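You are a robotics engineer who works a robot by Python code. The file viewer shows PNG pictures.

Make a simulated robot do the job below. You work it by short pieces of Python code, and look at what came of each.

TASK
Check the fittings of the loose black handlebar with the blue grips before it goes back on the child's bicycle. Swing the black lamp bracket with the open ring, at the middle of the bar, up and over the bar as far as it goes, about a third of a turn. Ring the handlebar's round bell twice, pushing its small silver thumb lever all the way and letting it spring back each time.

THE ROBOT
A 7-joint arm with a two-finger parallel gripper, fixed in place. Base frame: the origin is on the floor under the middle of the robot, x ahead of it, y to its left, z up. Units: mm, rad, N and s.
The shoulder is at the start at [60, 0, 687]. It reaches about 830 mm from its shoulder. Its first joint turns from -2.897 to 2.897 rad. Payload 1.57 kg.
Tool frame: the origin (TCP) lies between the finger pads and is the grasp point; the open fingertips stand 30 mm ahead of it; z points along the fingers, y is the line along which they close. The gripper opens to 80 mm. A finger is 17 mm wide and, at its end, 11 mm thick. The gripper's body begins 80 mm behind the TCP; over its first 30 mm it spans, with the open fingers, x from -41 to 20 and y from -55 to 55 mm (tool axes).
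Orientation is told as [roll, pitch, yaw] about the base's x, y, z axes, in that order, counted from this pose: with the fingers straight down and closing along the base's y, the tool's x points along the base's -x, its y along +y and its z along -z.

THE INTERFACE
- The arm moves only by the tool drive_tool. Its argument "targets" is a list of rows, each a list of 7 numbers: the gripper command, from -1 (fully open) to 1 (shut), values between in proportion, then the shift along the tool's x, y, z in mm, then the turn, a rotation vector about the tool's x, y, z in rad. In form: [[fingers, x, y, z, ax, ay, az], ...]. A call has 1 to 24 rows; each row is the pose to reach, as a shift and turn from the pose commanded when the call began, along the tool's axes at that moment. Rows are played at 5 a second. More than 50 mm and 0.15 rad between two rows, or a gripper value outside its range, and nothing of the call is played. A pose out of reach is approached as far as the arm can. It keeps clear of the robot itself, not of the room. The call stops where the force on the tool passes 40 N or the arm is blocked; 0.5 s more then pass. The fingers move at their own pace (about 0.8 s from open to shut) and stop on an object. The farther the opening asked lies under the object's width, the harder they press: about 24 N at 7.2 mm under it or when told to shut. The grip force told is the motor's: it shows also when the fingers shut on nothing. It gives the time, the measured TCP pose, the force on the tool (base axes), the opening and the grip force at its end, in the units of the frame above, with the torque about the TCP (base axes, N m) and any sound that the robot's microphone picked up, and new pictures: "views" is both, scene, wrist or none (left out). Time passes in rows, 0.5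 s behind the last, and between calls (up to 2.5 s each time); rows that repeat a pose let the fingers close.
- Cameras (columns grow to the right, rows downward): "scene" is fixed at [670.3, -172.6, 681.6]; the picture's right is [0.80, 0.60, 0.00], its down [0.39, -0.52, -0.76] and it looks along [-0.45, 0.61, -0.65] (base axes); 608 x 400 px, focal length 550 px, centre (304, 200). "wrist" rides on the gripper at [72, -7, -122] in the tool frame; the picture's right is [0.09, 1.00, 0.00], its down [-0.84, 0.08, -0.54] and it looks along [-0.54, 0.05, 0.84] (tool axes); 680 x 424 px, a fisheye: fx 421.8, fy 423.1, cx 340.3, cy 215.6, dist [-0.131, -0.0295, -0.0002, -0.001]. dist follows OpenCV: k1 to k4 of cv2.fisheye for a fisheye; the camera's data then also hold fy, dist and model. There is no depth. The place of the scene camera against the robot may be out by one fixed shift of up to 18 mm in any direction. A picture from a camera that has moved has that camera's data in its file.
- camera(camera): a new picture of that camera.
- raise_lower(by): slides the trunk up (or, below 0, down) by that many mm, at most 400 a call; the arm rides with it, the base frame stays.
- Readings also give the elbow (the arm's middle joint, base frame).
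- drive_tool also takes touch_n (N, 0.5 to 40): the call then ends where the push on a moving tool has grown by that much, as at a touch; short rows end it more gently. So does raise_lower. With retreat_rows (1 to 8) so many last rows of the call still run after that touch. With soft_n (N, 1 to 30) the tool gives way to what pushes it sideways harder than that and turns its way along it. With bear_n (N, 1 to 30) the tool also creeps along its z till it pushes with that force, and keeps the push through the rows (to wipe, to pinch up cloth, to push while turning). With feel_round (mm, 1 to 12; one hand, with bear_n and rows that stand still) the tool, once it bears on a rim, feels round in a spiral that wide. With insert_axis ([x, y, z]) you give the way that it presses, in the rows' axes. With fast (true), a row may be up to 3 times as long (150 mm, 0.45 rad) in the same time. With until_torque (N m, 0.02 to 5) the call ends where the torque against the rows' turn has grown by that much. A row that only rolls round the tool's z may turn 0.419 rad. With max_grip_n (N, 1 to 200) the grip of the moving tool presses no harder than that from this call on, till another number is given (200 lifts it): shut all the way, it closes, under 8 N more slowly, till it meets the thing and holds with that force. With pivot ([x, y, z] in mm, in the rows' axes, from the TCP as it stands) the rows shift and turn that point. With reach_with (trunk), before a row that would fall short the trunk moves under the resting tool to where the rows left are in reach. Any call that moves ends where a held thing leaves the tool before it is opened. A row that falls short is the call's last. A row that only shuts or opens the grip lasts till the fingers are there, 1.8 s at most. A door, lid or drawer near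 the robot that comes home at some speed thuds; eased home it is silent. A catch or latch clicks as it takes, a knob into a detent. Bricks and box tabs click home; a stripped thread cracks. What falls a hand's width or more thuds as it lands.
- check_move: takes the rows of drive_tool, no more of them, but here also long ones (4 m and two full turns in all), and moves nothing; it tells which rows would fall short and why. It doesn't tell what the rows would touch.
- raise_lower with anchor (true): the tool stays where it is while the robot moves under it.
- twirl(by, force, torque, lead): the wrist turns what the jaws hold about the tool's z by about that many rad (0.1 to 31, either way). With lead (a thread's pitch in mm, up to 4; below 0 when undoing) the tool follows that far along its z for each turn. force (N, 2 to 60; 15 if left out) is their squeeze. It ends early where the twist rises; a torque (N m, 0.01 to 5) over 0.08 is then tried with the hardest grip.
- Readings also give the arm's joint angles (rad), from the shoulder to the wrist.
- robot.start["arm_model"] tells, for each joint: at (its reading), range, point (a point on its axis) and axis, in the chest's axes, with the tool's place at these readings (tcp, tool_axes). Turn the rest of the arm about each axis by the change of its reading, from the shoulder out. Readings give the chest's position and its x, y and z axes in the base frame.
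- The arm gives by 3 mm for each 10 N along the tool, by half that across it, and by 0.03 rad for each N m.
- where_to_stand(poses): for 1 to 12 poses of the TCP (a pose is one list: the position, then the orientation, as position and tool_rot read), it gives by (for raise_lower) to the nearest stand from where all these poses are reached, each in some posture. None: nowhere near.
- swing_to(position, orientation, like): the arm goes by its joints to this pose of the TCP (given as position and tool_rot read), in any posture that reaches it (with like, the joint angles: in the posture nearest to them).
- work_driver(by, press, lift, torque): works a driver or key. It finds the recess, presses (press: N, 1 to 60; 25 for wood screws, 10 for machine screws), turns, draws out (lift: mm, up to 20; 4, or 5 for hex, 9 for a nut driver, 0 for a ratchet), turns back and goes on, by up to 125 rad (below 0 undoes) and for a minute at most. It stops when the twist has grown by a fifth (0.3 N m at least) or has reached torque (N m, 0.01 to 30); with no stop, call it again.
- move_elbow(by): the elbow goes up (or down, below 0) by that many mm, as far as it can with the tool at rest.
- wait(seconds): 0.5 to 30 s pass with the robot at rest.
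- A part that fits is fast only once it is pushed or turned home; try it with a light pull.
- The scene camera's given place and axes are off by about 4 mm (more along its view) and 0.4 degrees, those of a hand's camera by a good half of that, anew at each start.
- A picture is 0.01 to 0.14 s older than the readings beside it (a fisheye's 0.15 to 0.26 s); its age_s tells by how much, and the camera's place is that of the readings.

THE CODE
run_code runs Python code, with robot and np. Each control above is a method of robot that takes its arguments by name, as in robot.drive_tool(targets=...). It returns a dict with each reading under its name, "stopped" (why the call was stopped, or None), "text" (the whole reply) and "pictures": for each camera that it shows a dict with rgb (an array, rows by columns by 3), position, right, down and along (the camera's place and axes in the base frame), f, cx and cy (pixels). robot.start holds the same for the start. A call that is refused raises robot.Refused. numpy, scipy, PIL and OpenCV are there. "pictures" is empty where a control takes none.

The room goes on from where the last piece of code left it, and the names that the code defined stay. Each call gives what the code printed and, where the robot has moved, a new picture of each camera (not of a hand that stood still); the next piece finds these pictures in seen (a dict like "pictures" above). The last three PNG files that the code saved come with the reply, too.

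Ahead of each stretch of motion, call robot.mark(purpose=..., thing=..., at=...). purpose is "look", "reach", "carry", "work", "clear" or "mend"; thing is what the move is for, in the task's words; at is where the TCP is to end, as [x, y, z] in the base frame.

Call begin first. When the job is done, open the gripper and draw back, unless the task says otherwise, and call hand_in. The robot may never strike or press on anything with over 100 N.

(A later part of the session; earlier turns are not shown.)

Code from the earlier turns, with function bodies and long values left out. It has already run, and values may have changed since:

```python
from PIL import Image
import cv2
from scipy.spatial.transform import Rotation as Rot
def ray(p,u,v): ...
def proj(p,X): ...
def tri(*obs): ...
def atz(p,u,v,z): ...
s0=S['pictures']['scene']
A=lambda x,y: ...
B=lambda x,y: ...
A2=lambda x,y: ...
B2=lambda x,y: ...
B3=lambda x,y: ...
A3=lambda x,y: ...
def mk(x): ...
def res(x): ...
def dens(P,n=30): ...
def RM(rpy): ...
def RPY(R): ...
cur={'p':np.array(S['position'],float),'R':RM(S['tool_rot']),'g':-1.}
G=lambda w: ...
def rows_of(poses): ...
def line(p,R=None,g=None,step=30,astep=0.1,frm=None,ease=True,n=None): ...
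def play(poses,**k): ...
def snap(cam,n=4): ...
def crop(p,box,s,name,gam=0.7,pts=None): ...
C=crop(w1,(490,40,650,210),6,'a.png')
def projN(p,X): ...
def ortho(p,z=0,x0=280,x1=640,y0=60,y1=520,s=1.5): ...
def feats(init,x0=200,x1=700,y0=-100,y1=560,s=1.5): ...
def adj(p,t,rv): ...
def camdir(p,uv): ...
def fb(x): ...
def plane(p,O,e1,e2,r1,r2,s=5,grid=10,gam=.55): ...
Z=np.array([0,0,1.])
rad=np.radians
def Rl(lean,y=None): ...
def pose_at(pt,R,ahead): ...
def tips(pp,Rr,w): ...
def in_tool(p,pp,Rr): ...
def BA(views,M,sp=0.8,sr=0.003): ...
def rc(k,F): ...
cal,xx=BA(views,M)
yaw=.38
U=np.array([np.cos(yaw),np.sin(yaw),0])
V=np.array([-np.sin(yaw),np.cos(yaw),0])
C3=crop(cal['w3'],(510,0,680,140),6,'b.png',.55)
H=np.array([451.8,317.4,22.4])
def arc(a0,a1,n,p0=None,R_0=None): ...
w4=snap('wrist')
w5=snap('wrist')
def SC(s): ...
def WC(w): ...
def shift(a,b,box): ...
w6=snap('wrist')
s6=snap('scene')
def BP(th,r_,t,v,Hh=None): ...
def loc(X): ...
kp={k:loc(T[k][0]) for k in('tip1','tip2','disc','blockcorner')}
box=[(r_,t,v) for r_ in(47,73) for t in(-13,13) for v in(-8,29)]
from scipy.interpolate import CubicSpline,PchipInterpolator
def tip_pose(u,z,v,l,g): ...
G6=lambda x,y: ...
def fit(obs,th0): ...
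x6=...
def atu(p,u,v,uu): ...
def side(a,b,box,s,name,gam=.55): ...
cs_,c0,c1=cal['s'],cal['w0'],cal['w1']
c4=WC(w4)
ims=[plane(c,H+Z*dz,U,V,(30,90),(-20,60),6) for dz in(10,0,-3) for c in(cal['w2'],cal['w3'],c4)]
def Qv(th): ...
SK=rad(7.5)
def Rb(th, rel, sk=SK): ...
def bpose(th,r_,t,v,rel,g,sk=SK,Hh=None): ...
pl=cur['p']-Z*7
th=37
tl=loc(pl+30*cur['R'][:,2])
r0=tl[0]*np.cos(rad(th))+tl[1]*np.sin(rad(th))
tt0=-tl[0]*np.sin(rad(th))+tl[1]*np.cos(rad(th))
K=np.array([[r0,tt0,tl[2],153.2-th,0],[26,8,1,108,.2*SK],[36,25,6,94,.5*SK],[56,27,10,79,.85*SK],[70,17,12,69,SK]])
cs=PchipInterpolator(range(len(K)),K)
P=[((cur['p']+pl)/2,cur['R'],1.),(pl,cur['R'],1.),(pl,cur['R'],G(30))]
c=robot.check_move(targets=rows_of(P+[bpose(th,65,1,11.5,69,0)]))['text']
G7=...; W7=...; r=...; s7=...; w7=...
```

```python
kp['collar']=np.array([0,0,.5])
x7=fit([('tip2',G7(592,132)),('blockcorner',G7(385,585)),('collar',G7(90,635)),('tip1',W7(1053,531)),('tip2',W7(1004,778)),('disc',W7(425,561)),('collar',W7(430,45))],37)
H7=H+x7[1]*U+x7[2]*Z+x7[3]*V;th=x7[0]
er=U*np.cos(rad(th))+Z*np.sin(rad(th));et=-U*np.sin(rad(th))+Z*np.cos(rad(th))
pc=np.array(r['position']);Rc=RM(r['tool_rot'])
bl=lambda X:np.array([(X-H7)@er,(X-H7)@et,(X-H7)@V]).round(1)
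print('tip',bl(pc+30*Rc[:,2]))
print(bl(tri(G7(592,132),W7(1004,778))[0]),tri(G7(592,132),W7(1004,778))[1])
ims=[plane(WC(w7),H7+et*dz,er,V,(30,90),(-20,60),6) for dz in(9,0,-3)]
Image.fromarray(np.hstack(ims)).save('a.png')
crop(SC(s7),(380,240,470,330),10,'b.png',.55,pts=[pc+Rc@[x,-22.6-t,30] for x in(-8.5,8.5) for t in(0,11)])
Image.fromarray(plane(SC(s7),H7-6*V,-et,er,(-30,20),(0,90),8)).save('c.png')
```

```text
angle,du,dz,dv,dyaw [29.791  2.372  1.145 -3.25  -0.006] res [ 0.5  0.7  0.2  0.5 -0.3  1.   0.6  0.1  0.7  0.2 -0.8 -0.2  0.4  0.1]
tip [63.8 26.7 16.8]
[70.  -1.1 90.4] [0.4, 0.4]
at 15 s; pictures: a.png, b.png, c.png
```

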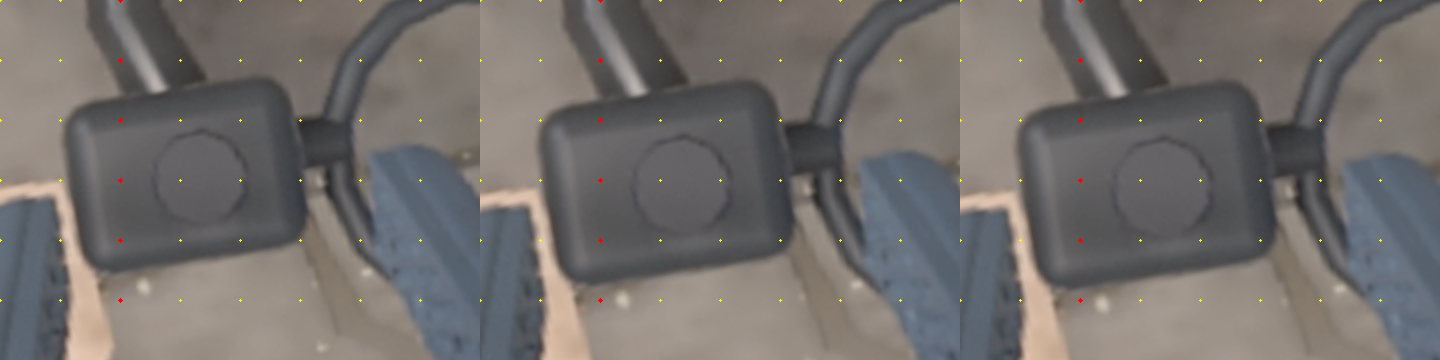

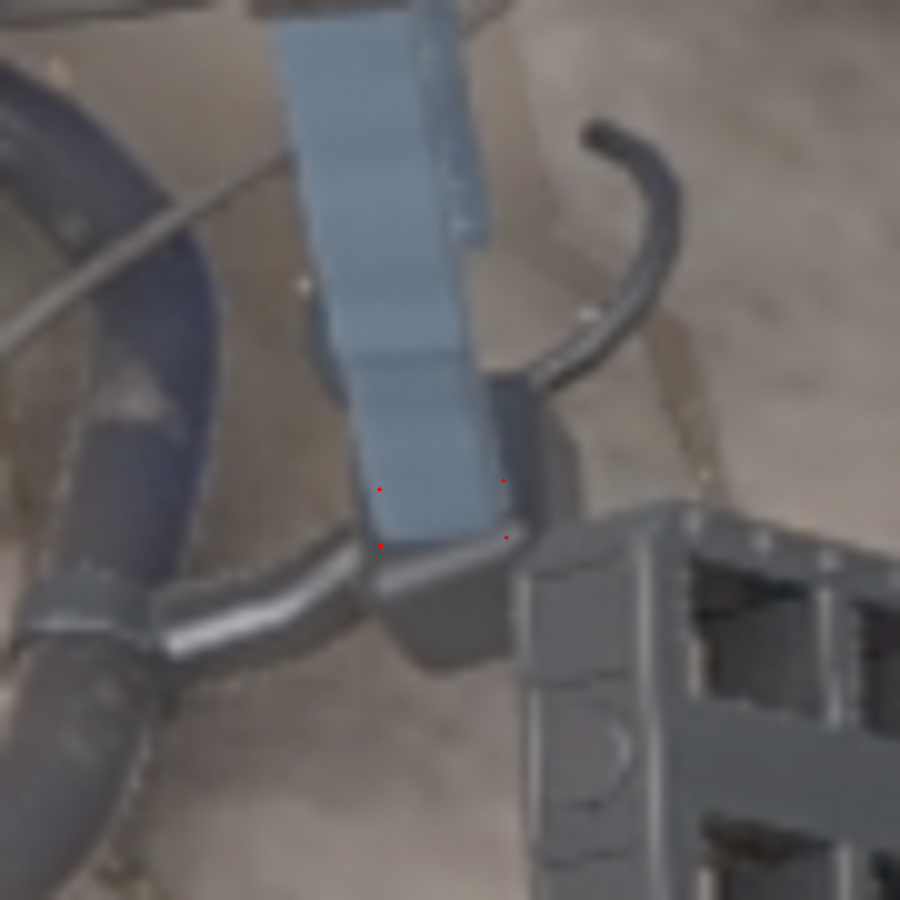

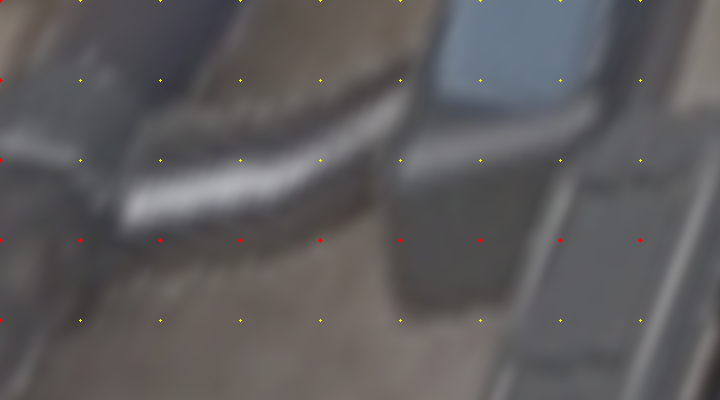

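```python
cur.update(p=pc,R=Rc)
s7b=snap('scene');print('creep',shift(s7,s7b,(432,250,452,280)))
tgt=bpose(th,65.5,1.5,11.9,76,G(49),rad(8),H7)
mid=(tgt[0]-tgt[1][:,2]*14,tgt[1],G(49))
P1=line(*mid,n=2,ease=False);P2=line(*tgt,frm=mid,n=3)
c=robot.check_move(targets=rows_of(P1+P2+arc(0,60,12,tgt[0],tgt[1])))['text'];print(c)
robot.mark(purpose='reach',thing='lamp bracket',at=list(tgt[0]))
r=play(P1+P2);print(tgt[0],RPY(tgt[1]))
w8=snap('wrist');s8=snap('scene')
print('ring',shift(s7,s8,(434,250,452,272)))
G8=crop(SC(s8),(380,240,470,330),10,'a.png',.55)
W8=crop(WC(w8),(230,0,530,240),4,'b.png',.55)
```

```text
creep (array([0., 0.]), 1.0)
every row is in reach
time: 15.9
position: [495.0, 344.4, 86.1]
tool_rot: [-0.072, -0.275, 0.515]
force: [-1.0, -0.4, 0.2]
moment: [-0.01, 0.02, 0.03]
gripper_width: 48.5
gripper_force: 0.1
joint angles: [-0.611, 0.733, -0.342, 0.55, 0.07, -1.025, 0.361]
elbow: [235.0, 136.3, 423.1]
joints allow a turn about the tool's z of: [2.793, -3.491]
trunk travel left (down, up): [0.0, 990.0]
chest position: [0.4, 0.8, 626.0]
chest axes: [[1.0, 0.0, 0.0], [0.0, 1.0, 0.0], [0.0, 0.0, 1.0]]
[494.878 345.008  86.222] [-0.072 -0.271  0.521]
ring (array([0., 0.]), 0.98)
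at 16 s; pictures: scene, wrist, a.png, b.png
```

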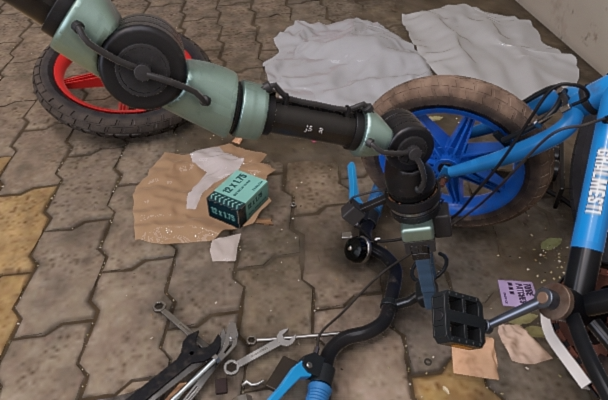

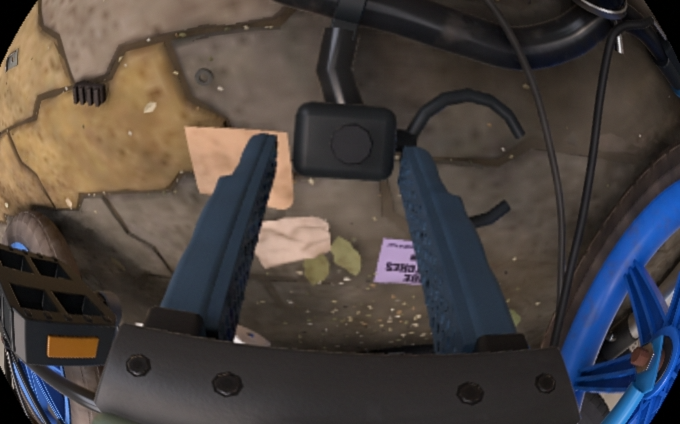

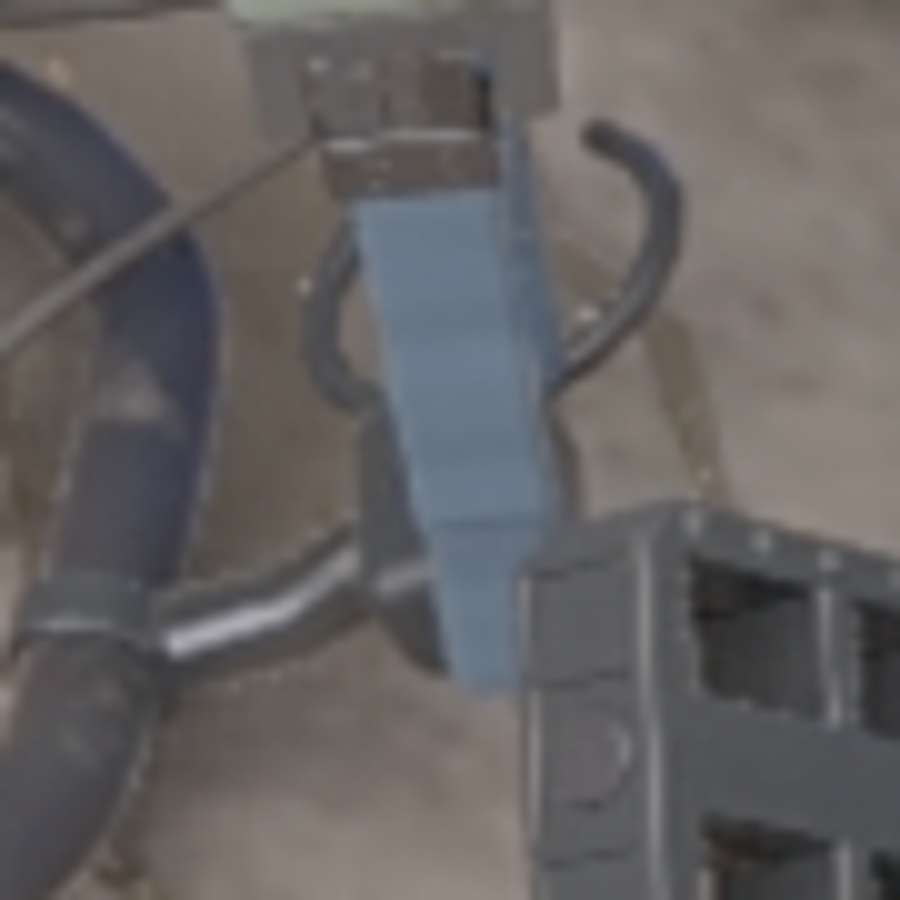

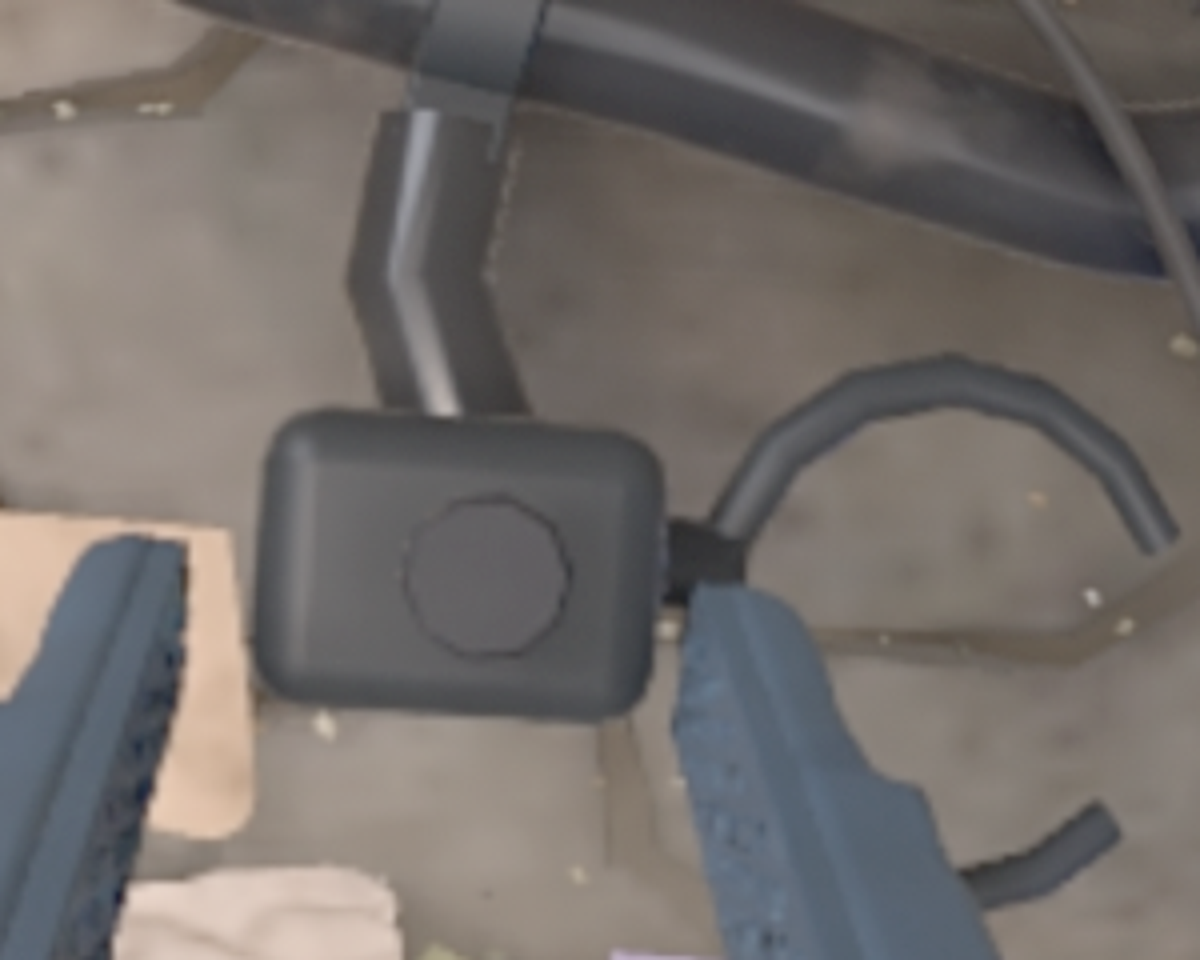

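```python
cur.update(p=np.array(r['position'],float),R=RM(r['tool_rot']))
Rg2=cur['R'].copy();pg2=cur['p']+Rg2@[1.2,1.9,.3];th2=th
nrm=Rg2[:,1];pv=pg2+Rg2@[1.5,0,26]   # pivot: centre of the pads' contact
Hs=H7-Z*1.0
def sw(a,slip=0,g=1.,dr=0):
    Q=Qv(a-th2);Sl=Rot.from_rotvec(nrm*rad(slip)).as_matrix()
    return (Hs+Q@(pv+er*dr+Sl@(pg2-pv)-Hs),Q@Sl@Rg2,g)
sm=lambda t:.5*t+.5*(3*t*t-2*t**3)
PA=[(pg2,Rg2,G(43)),(pg2,Rg2,1.)]+[sw(th2+(72-th2)*sm(i/10),2*i/10,1.,-1.*i/10) for i in range(1,11)]
PB=[sw(72+(126-72)*i/10,2+38*i/10) for i in range(1,11)]
print(RPY(PB[-1][1]),PB[-1][0],PB[-1][0]+PB[-1][1]@[72,-7,-122])
print(robot.check_move(targets=rows_of(PA+PB))['text'])
robot.mark(purpose='work',thing='lamp bracket',at=list(PA[-1][0]))
r=play(PA);print(PA[-1][0],RPY(PA[-1][1]))
def wrench(r):
    F=np.array(r['force']);Mo=np.array(r['moment'])+np.cross((np.array(r['position'])-Hs)/1000,F)
    print('F uvz',np.array([F@U,F@V,F@Z]),'M about hinge',np.array([Mo@U,Mo@V,Mo@Z]))
wrench(r)
w9=snap('wrist');s9=snap('scene')
print('near lever',shift(s0,s9,(295,355,335,390)),'far tip',shift(s0,s9,(340,158,356,180)))
G9=crop(SC(s9),(340,220,470,330),8,'a.png',.55)
W9=crop(WC(w9),(230,0,530,240),4,'b.png',.55)
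```

```text
[-0.343 -1.247  0.624] [387.037 305.145  79.672] [258.161 254.687  48.656]
every row is in reach
time: 18.9
position: [443.4, 327.4, 101.5]
tool_rot: [-0.249, -0.967, 0.635]
force: [1.2, 3.4, 0.1]
moment: [-0.26, -0.3, -0.03]
gripper_width: 39.5
gripper_force: 23.2
joint angles: [-0.518, 0.084, -0.436, 1.241, -0.885, -0.642, 1.011]
elbow: [98.7, 35.7, 325.0]
joints allow a turn about the tool's z of: [1.92, -4.014]
trunk travel left (down, up): [0.0, 990.0]
chest position: [0.3, 0.8, 626.0]
chest axes: [[1.0, 0.0, 0.0001], [0.0, 1.0, 0.0001], [-0.0001, -0.0001, 1.0]]
[442.959 325.587 100.073] [-0.228 -0.967  0.608]
F uvz [2.376 2.712 0.1  ] M about hinge [-0.565  0.006 -0.085]
near lever (array([-0.6,  0.4]), 0.99) far tip (array([0.4, 0.2]), 0.98)
at 19 s; pictures: scene, wrist, a.png, b.png
```

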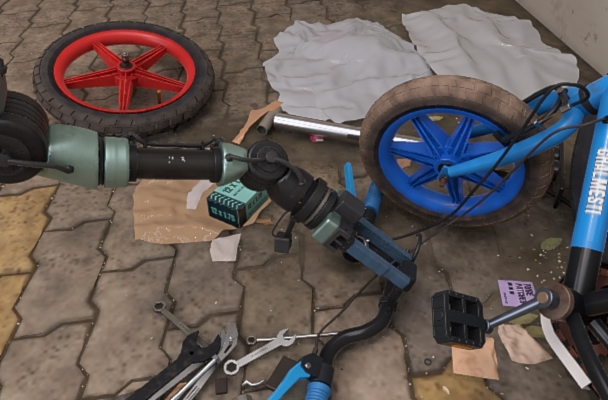

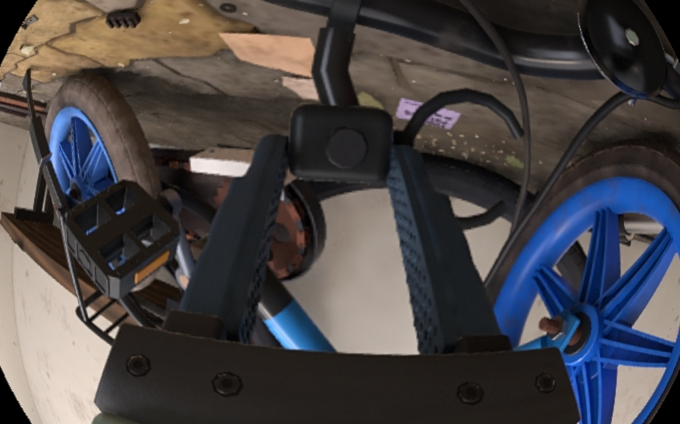

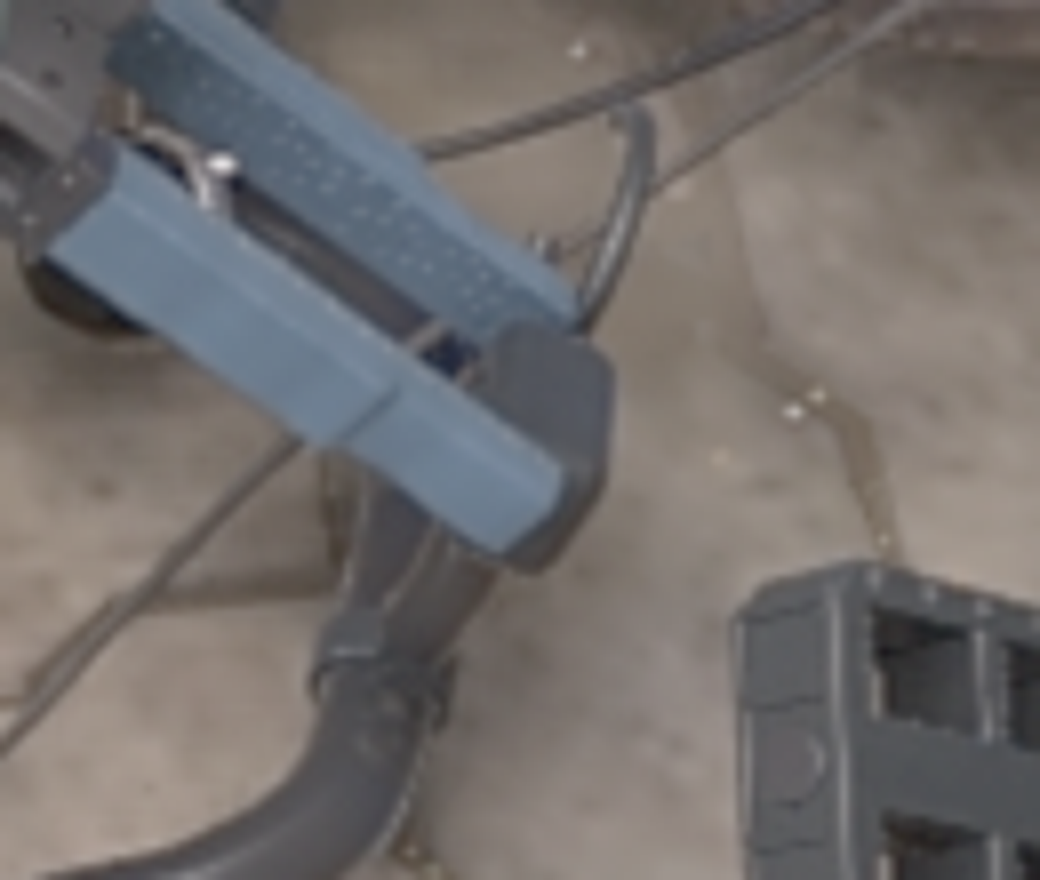

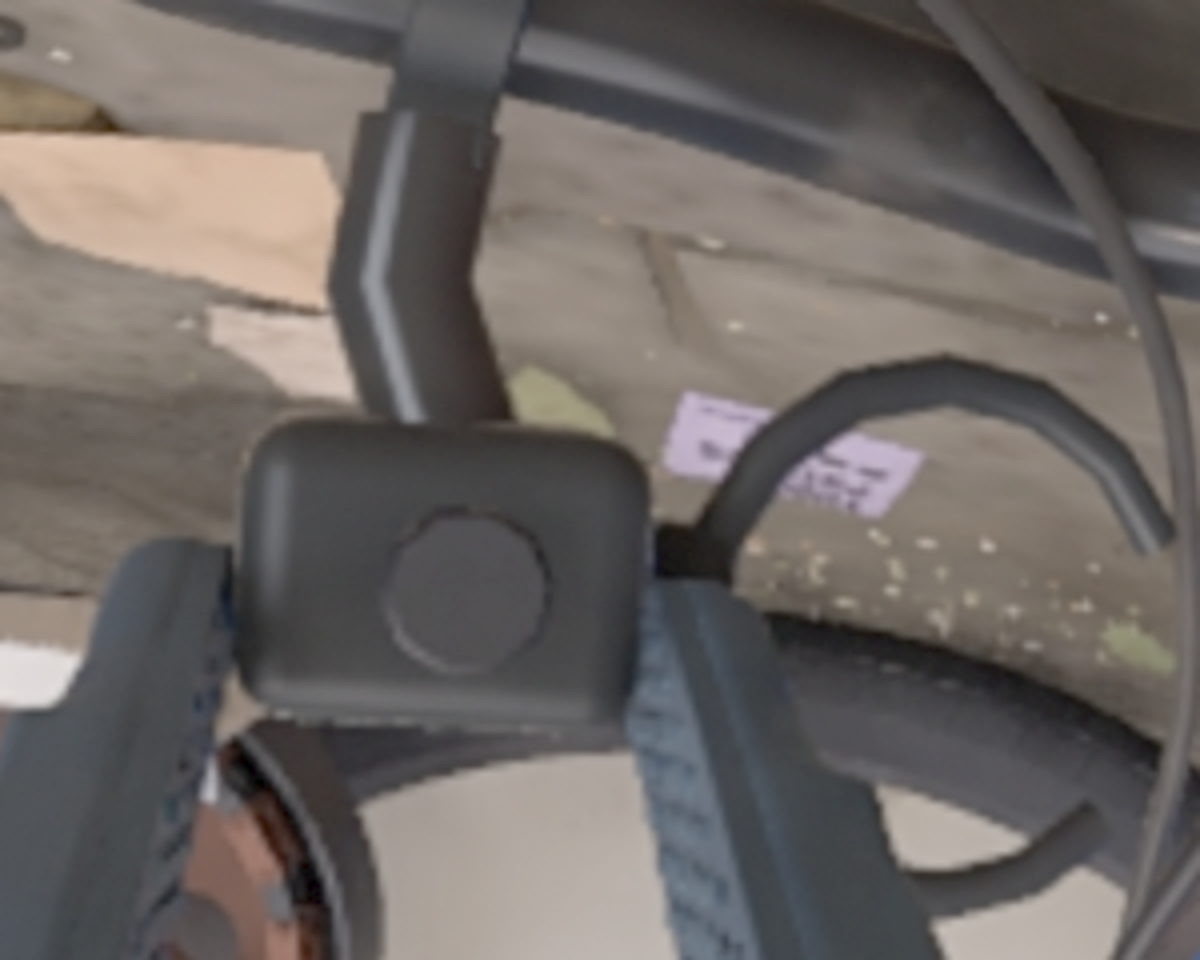

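```python
x9=fit([('tip2',G9(622,120)),('collar',G9(372,680)),('tip1',W9(1160,548)),('tip2',W9(1098,812)),('disc',W9(467,590))],70)
p9=np.array(r['position']);R9=RM(r['tool_rot']);th9=x9[0]
Hs=H+x9[1]*U+x9[3]*V+Z*min(x9[2],0.5)
pv9=p9+R9@[1.5,0,26];print('pivot',loc(pv9),'hinge',loc(Hs))
er9=U*np.cos(rad(th9))+Z*np.sin(rad(th9))
def sw2(a,slip,dr=0):
    Q=Qv(a-th9);Sl=Rot.from_rotvec(R9[:,1]*rad(slip)).as_matrix()
    return (Hs+Q@(pv9+er9*dr+Sl@(p9-pv9)-Hs),Q@Sl@R9,1.)
PB=[sw2(th9+(108-th9)*sm(i/10),31*sm(i/10),-1.*i/10) for i in range(1,11)]
PC=[sw2(108+i*4,31+i*2,-1) for i in range(1,6)]
print(RPY(PB[-1][1]),RPY(PC[-1][1]),PC[-1][0]+PC[-1][1]@[72,-7,-122],[loc(PC[-1][0]+PC[-1][1]@[20,y,-80]) for y in(-45,45)])
print(robot.check_move(targets=rows_of(PB+PC))['text'])
robot.mark(purpose='work',thing='lamp bracket',at=list(PB[-1][0]))
r=play(PB,max_grip_n=13);print(PB[-1][0],RPY(PB[-1][1]));wrench(r)
w10=snap('wrist');s10=snap('scene')
print('near lever',shift(s0,s10,(295,355,335,390)),'far tip',shift(s0,s10,(340,158,356,180)))
G10=crop(SC(s10),(320,220,450,330),8,'a.png',.55)
W10=crop(WC(w10),(230,0,560,280),4,'b.png',.55)
```

```text
angle,du,dz,dv,dyaw [65.495 -1.009 -1.321 -1.548  0.013] res [ 1.3  0.8 -0.1 -0.8  0.8  0.4 -0.1  0.7 -0.5 -0.9]
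pivot [16.8 63.6 11.2] hinge [-1.  -1.3 -1.5]
[-0.353 -1.167  0.647] [-0.488 -1.34   0.754] [251.334 255.058  28.088] [array([-161.3,   51.9,  -21.9]), array([-152.1,   42.2,   67.1])]
every row is in reach
time: 21.4
position: [397.6, 310.0, 90.1]
tool_rot: [-0.373, -1.17, 0.673]
force: [2.3, 1.7, 0.6]
moment: [-0.15, -0.14, 0.06]
gripper_width: 39.9
gripper_force: 12.9
joint angles: [-0.581, -0.01, -0.497, 1.148, -1.484, -0.745, 1.656]
elbow: [69.4, 23.5, 325.6]
joints allow a turn about the tool's z of: [1.222, -4.538]
trunk travel left (down, up): [0.0, 990.0]
chest position: [0.3, 0.8, 626.0]
chest axes: [[1.0, 0.0, 0.0002], [0.0, 1.0, 0.0001], [-0.0002, -0.0001, 1.0]]
[395.601 310.161  90.929] [-0.353 -1.167  0.647]
F uvz [2.766 0.726 0.6  ] M about hinge [-0.232  0.148 -0.019]
near lever (array([-3. , -0.2]), 0.98) far tip (array([0. , 0.4]), 0.97)
at 21 s; pictures: scene, wrist, a.png, b.png
```

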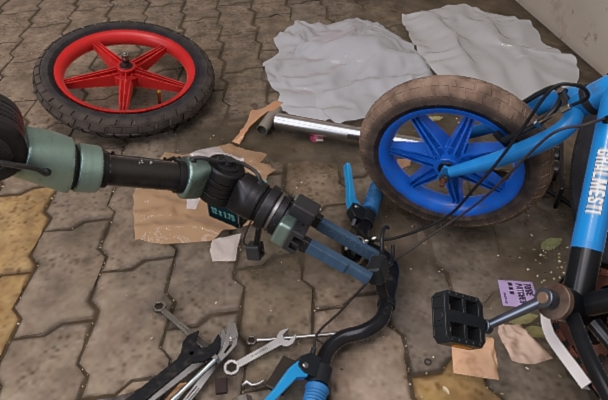

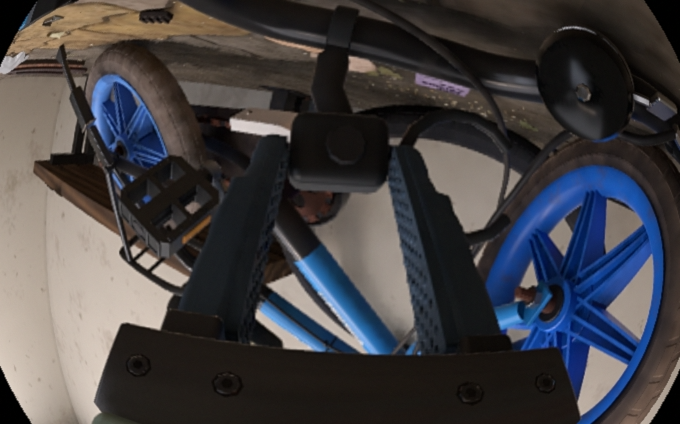

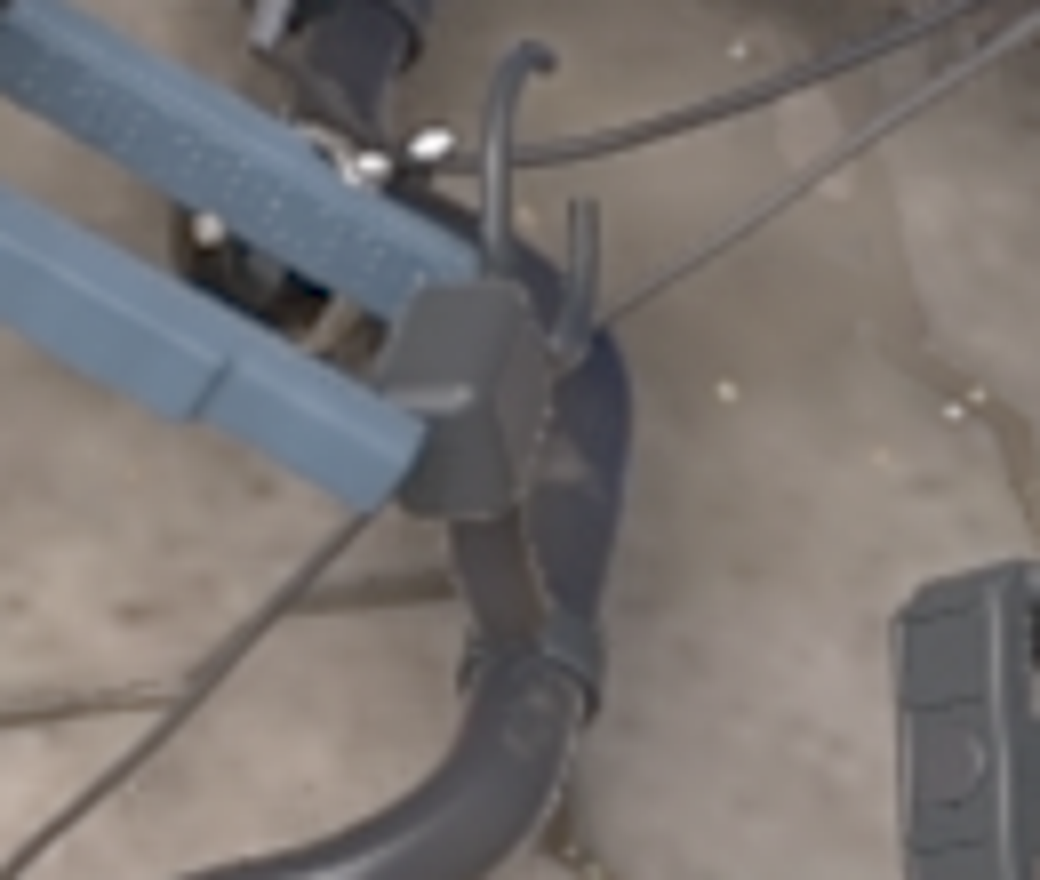

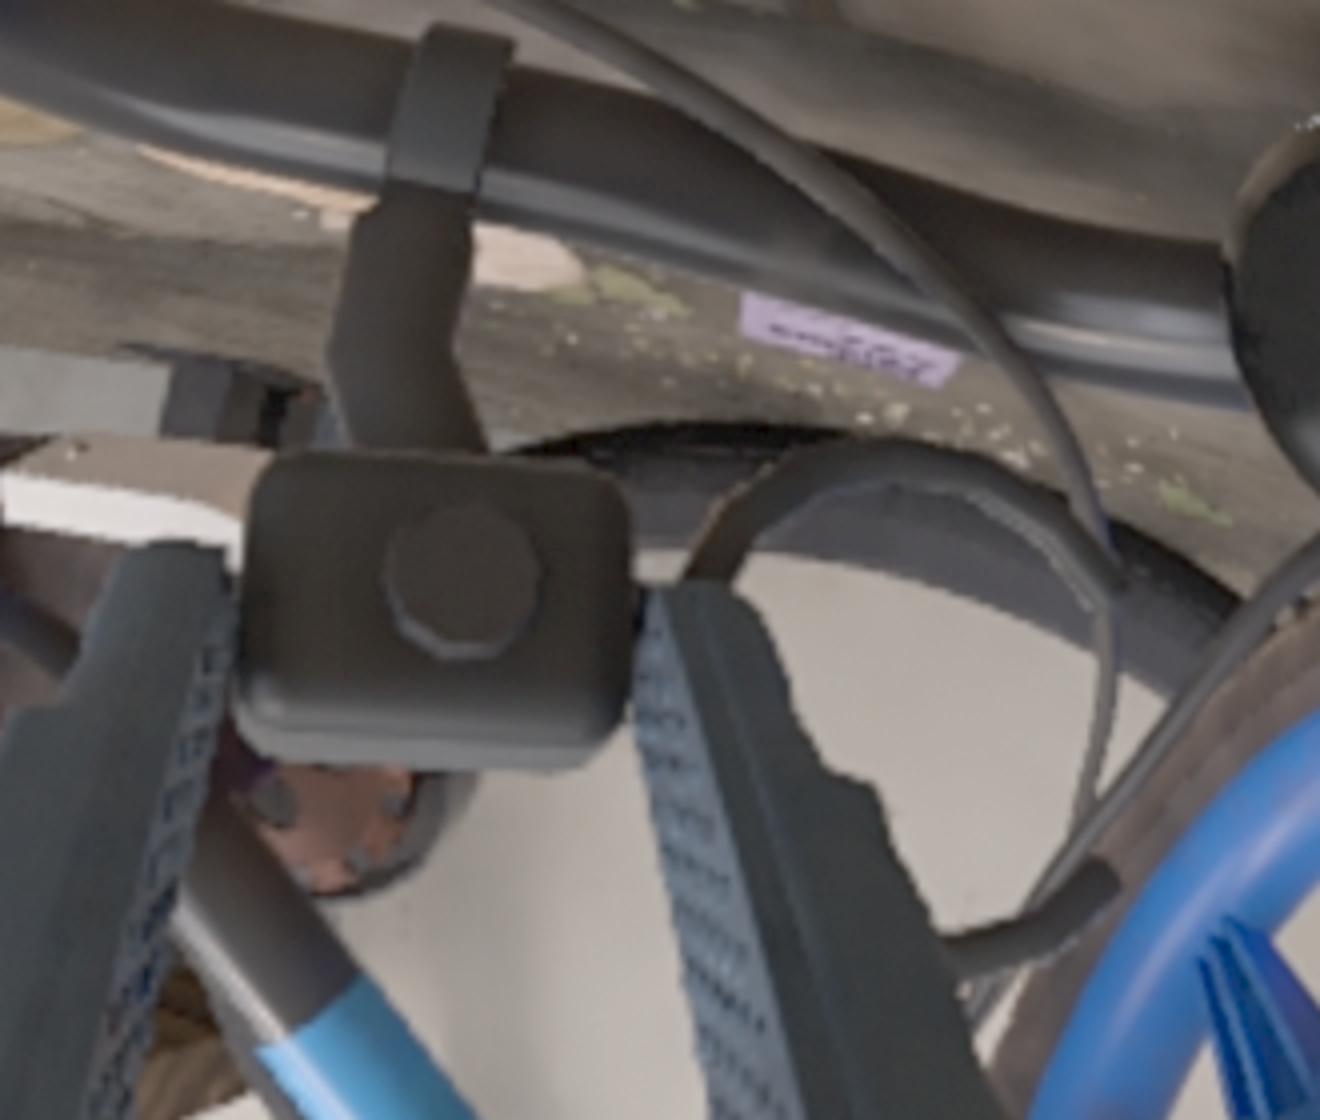

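```python
x10=fit([('tip2',G10(546,60)),('tip1',G10(583,203)),('collar',G10(532,688)),('tip1',W10(1112,597)),('tip2',W10(1106,875)),('disc',W10(463,574)),('collar',W10(446,125))],100)
p10=np.array(r['position']);R10=RM(r['tool_rot']);th10=x10[0]
H10=H+x10[1]*U+x10[2]*Z+x10[3]*V
def bl(X,th,Hh):
    a=rad(th);d=X-Hh;return np.array([d@U*np.cos(a)+d@Z*np.sin(a),-d@U*np.sin(a)+d@Z*np.cos(a),d@V]).round(1)
print([bl(p10+R10@[x,y,30],th10,H10) for y in(-20,20) for x in(8.5,0,-8.5)],'cam',w10['position'])
```

```text
angle,du,dz,dv,dyaw [106.55   -1.455  -2.351  -2.839  -0.017] res [ 0.6  1.5  0.1  0.2 -0.6 -0.7  0.2  3.  -1.7  1.2 -0.7 -2.4  2.1 -1. ]
[array([59.9, 11.5, -7.7]), array([66.5,  6.2, -6.7]), array([73.1,  0.9, -5.8]), array([53.9, 11.1, 31.8]), array([60.5,  5.8, 32.8]), array([67.1,  0.5, 33.8])] cam [268.2 256.3  69.4]
at 21 s; pictures: none, as the robot has not moved
```

```python
p9,R9,th9=p10,R10,105.5
Hs=H+x10[1]*U+x10[3]*V-1.5*Z
pv9=p9+R9@[-2,0,27];er9=U*np.cos(rad(th9))+Z*np.sin(rad(th9))
PC=[sw2(th9+20*i/8,12*i/8,-1.*i/8) for i in range(1,9)]
print(PC[-1][0]+PC[-1][1]@[72,-7,-122],[loc(PC[-1][0]+PC[-1][1]@[x,y,z]) for x,y,z in((20,50,-80),(10,40,-20),(10,40,0))])
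c=robot.check_move(targets=rows_of(PC))['text'];print(c)
if c.startswith('every'):
    robot.mark(purpose='work',thing='lamp bracket',at=list(PC[-1][0]))
    r=play(PC,touch_n=5);print(PC[-1][0],RPY(PC[-1][1]));wrench(r)
    w11=snap('wrist');s11=snap('scene')
    print('near lever',shift(s0,s11,(295,355,335,390)),'far tip',shift(s0,s11,(340,158,356,180)))
    G11=crop(SC(s11),(320,220,450,330),8,'a.png',.55)
    W11=crop(WC(w11),(230,0,560,280),4,'b.png',.55)
```

```text
[252.389 254.39   32.446] [array([-149.9,   44. ,   71.3]), array([-90.5,  41. ,  54.9]), array([-71.2,  36.4,  52.5])]
every row is in reach
time: 23.3
position: [380.9, 303.5, 74.3]
tool_rot: [-0.472, -1.317, 0.746]
force: [0.6, 4.8, 2.1]
moment: [-0.11, -0.12, -0.05]
gripper_width: 39.9
gripper_force: 13.2
joint angles: [-0.653, 0.063, -0.567, 0.883, -1.733, -0.929, 2.08]
elbow: [86.1, 40.7, 329.4]
joints allow a turn about the tool's z of: [0.873, -5.061]
trunk travel left (down, up): [0.0, 990.0]
chest position: [0.3, 0.7, 626.0]
chest axes: [[1.0, 0.0, 0.0002], [0.0, 1.0, 0.0002], [-0.0002, -0.0002, 1.0]]
[379.172 303.307  73.07 ] [-0.465 -1.31   0.733]
F uvz [2.338 4.235 2.1  ] M about hinge [-0.339  0.2   -0.382]
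near lever (array([-3. ,  0.4]), 0.98) far tip (array([0. , 0.4]), 0.95)
at 23 s; pictures: scene, wrist, a.png, b.png
```

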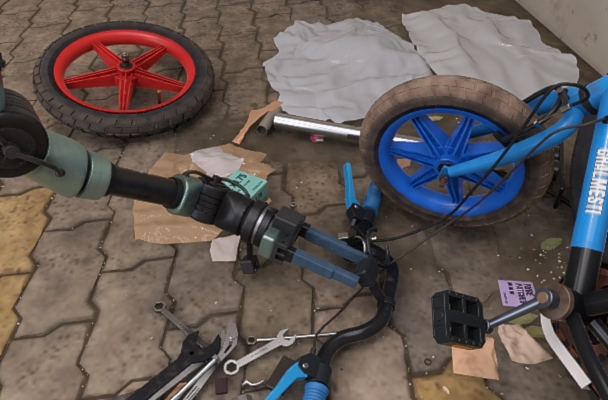

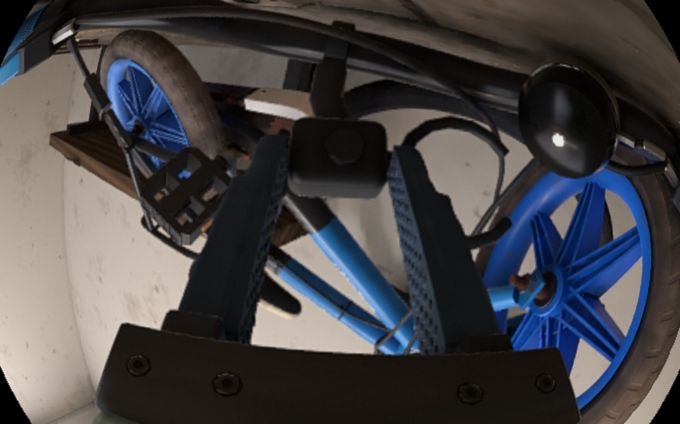

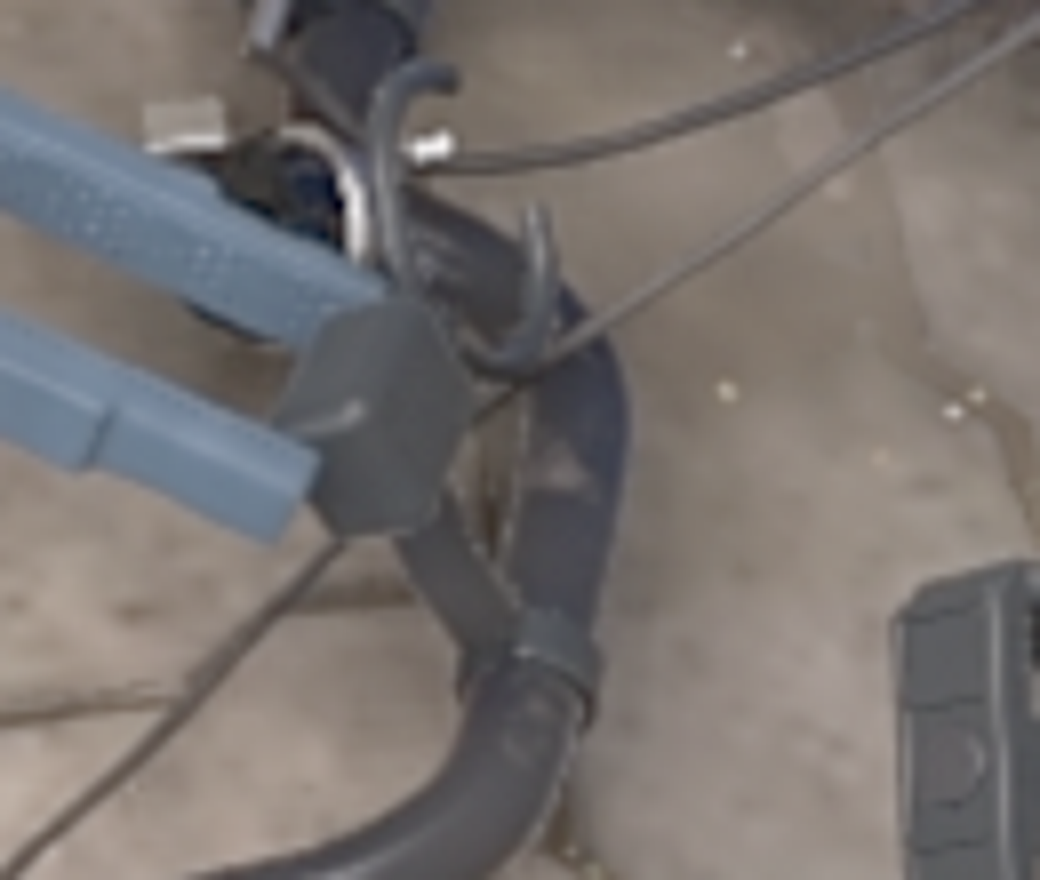

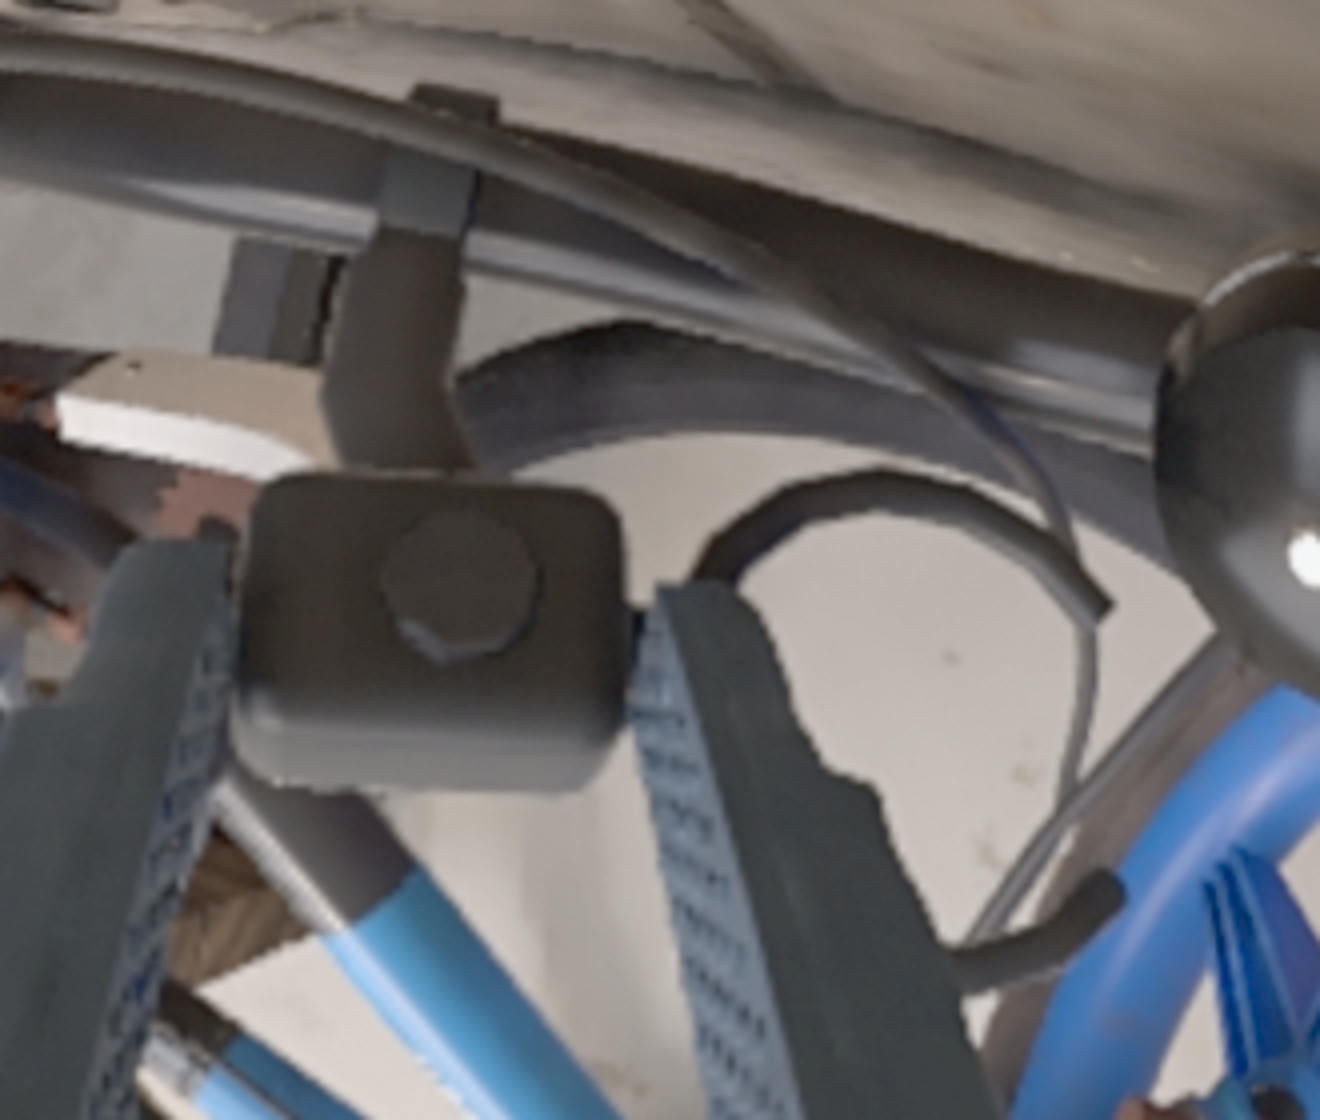

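```python
x11=fit([('tip2',G11(450,80)),('tip1',G11(535,207)),('collar',G11(528,692)),('tip1',W11(1102,614)),('tip2',W11(1112,880)),('disc',W11(462,578)),('collar',W11(438,180))],120)
p11=np.array(r['position']);R11=RM(r['tool_rot']);th11=x11[0]
H11=H+x11[1]*U+x11[2]*Z+x11[3]*V
print([bl(p11+R11@[x,y,30],th11,H11) for y in(-20,20) for x in(8.5,0,-8.5)],'cam',w11['position'])
side(s10,s11,(290,150,410,400),4,'c.png')
B11=crop(WC(w11),(500,40,680,210),6,'a.png',.5)
B10=crop(WC(w10),(500,10,680,180),6,'b.png',.5)
```

```text
angle,du,dz,dv,dyaw [122.924  -1.642  -3.8    -4.757  -0.034] res [ 1.   1.7  0.   1.6 -0.5  0.3 -0.2  3.2 -1.3  1.9  0.6 -2.3  1.  -1.1]
[array([60.1, 13.7, -5.9]), array([66. ,  7.5, -5.1]), array([71.8,  1.4, -4.4]), array([54.3, 13.1, 33.7]), array([60.1,  6.9, 34.4]), array([65.9,  0.8, 35.2])] cam [255.5 253.3  32.8]
at 23 s; pictures: c.png, a.png, b.png
```

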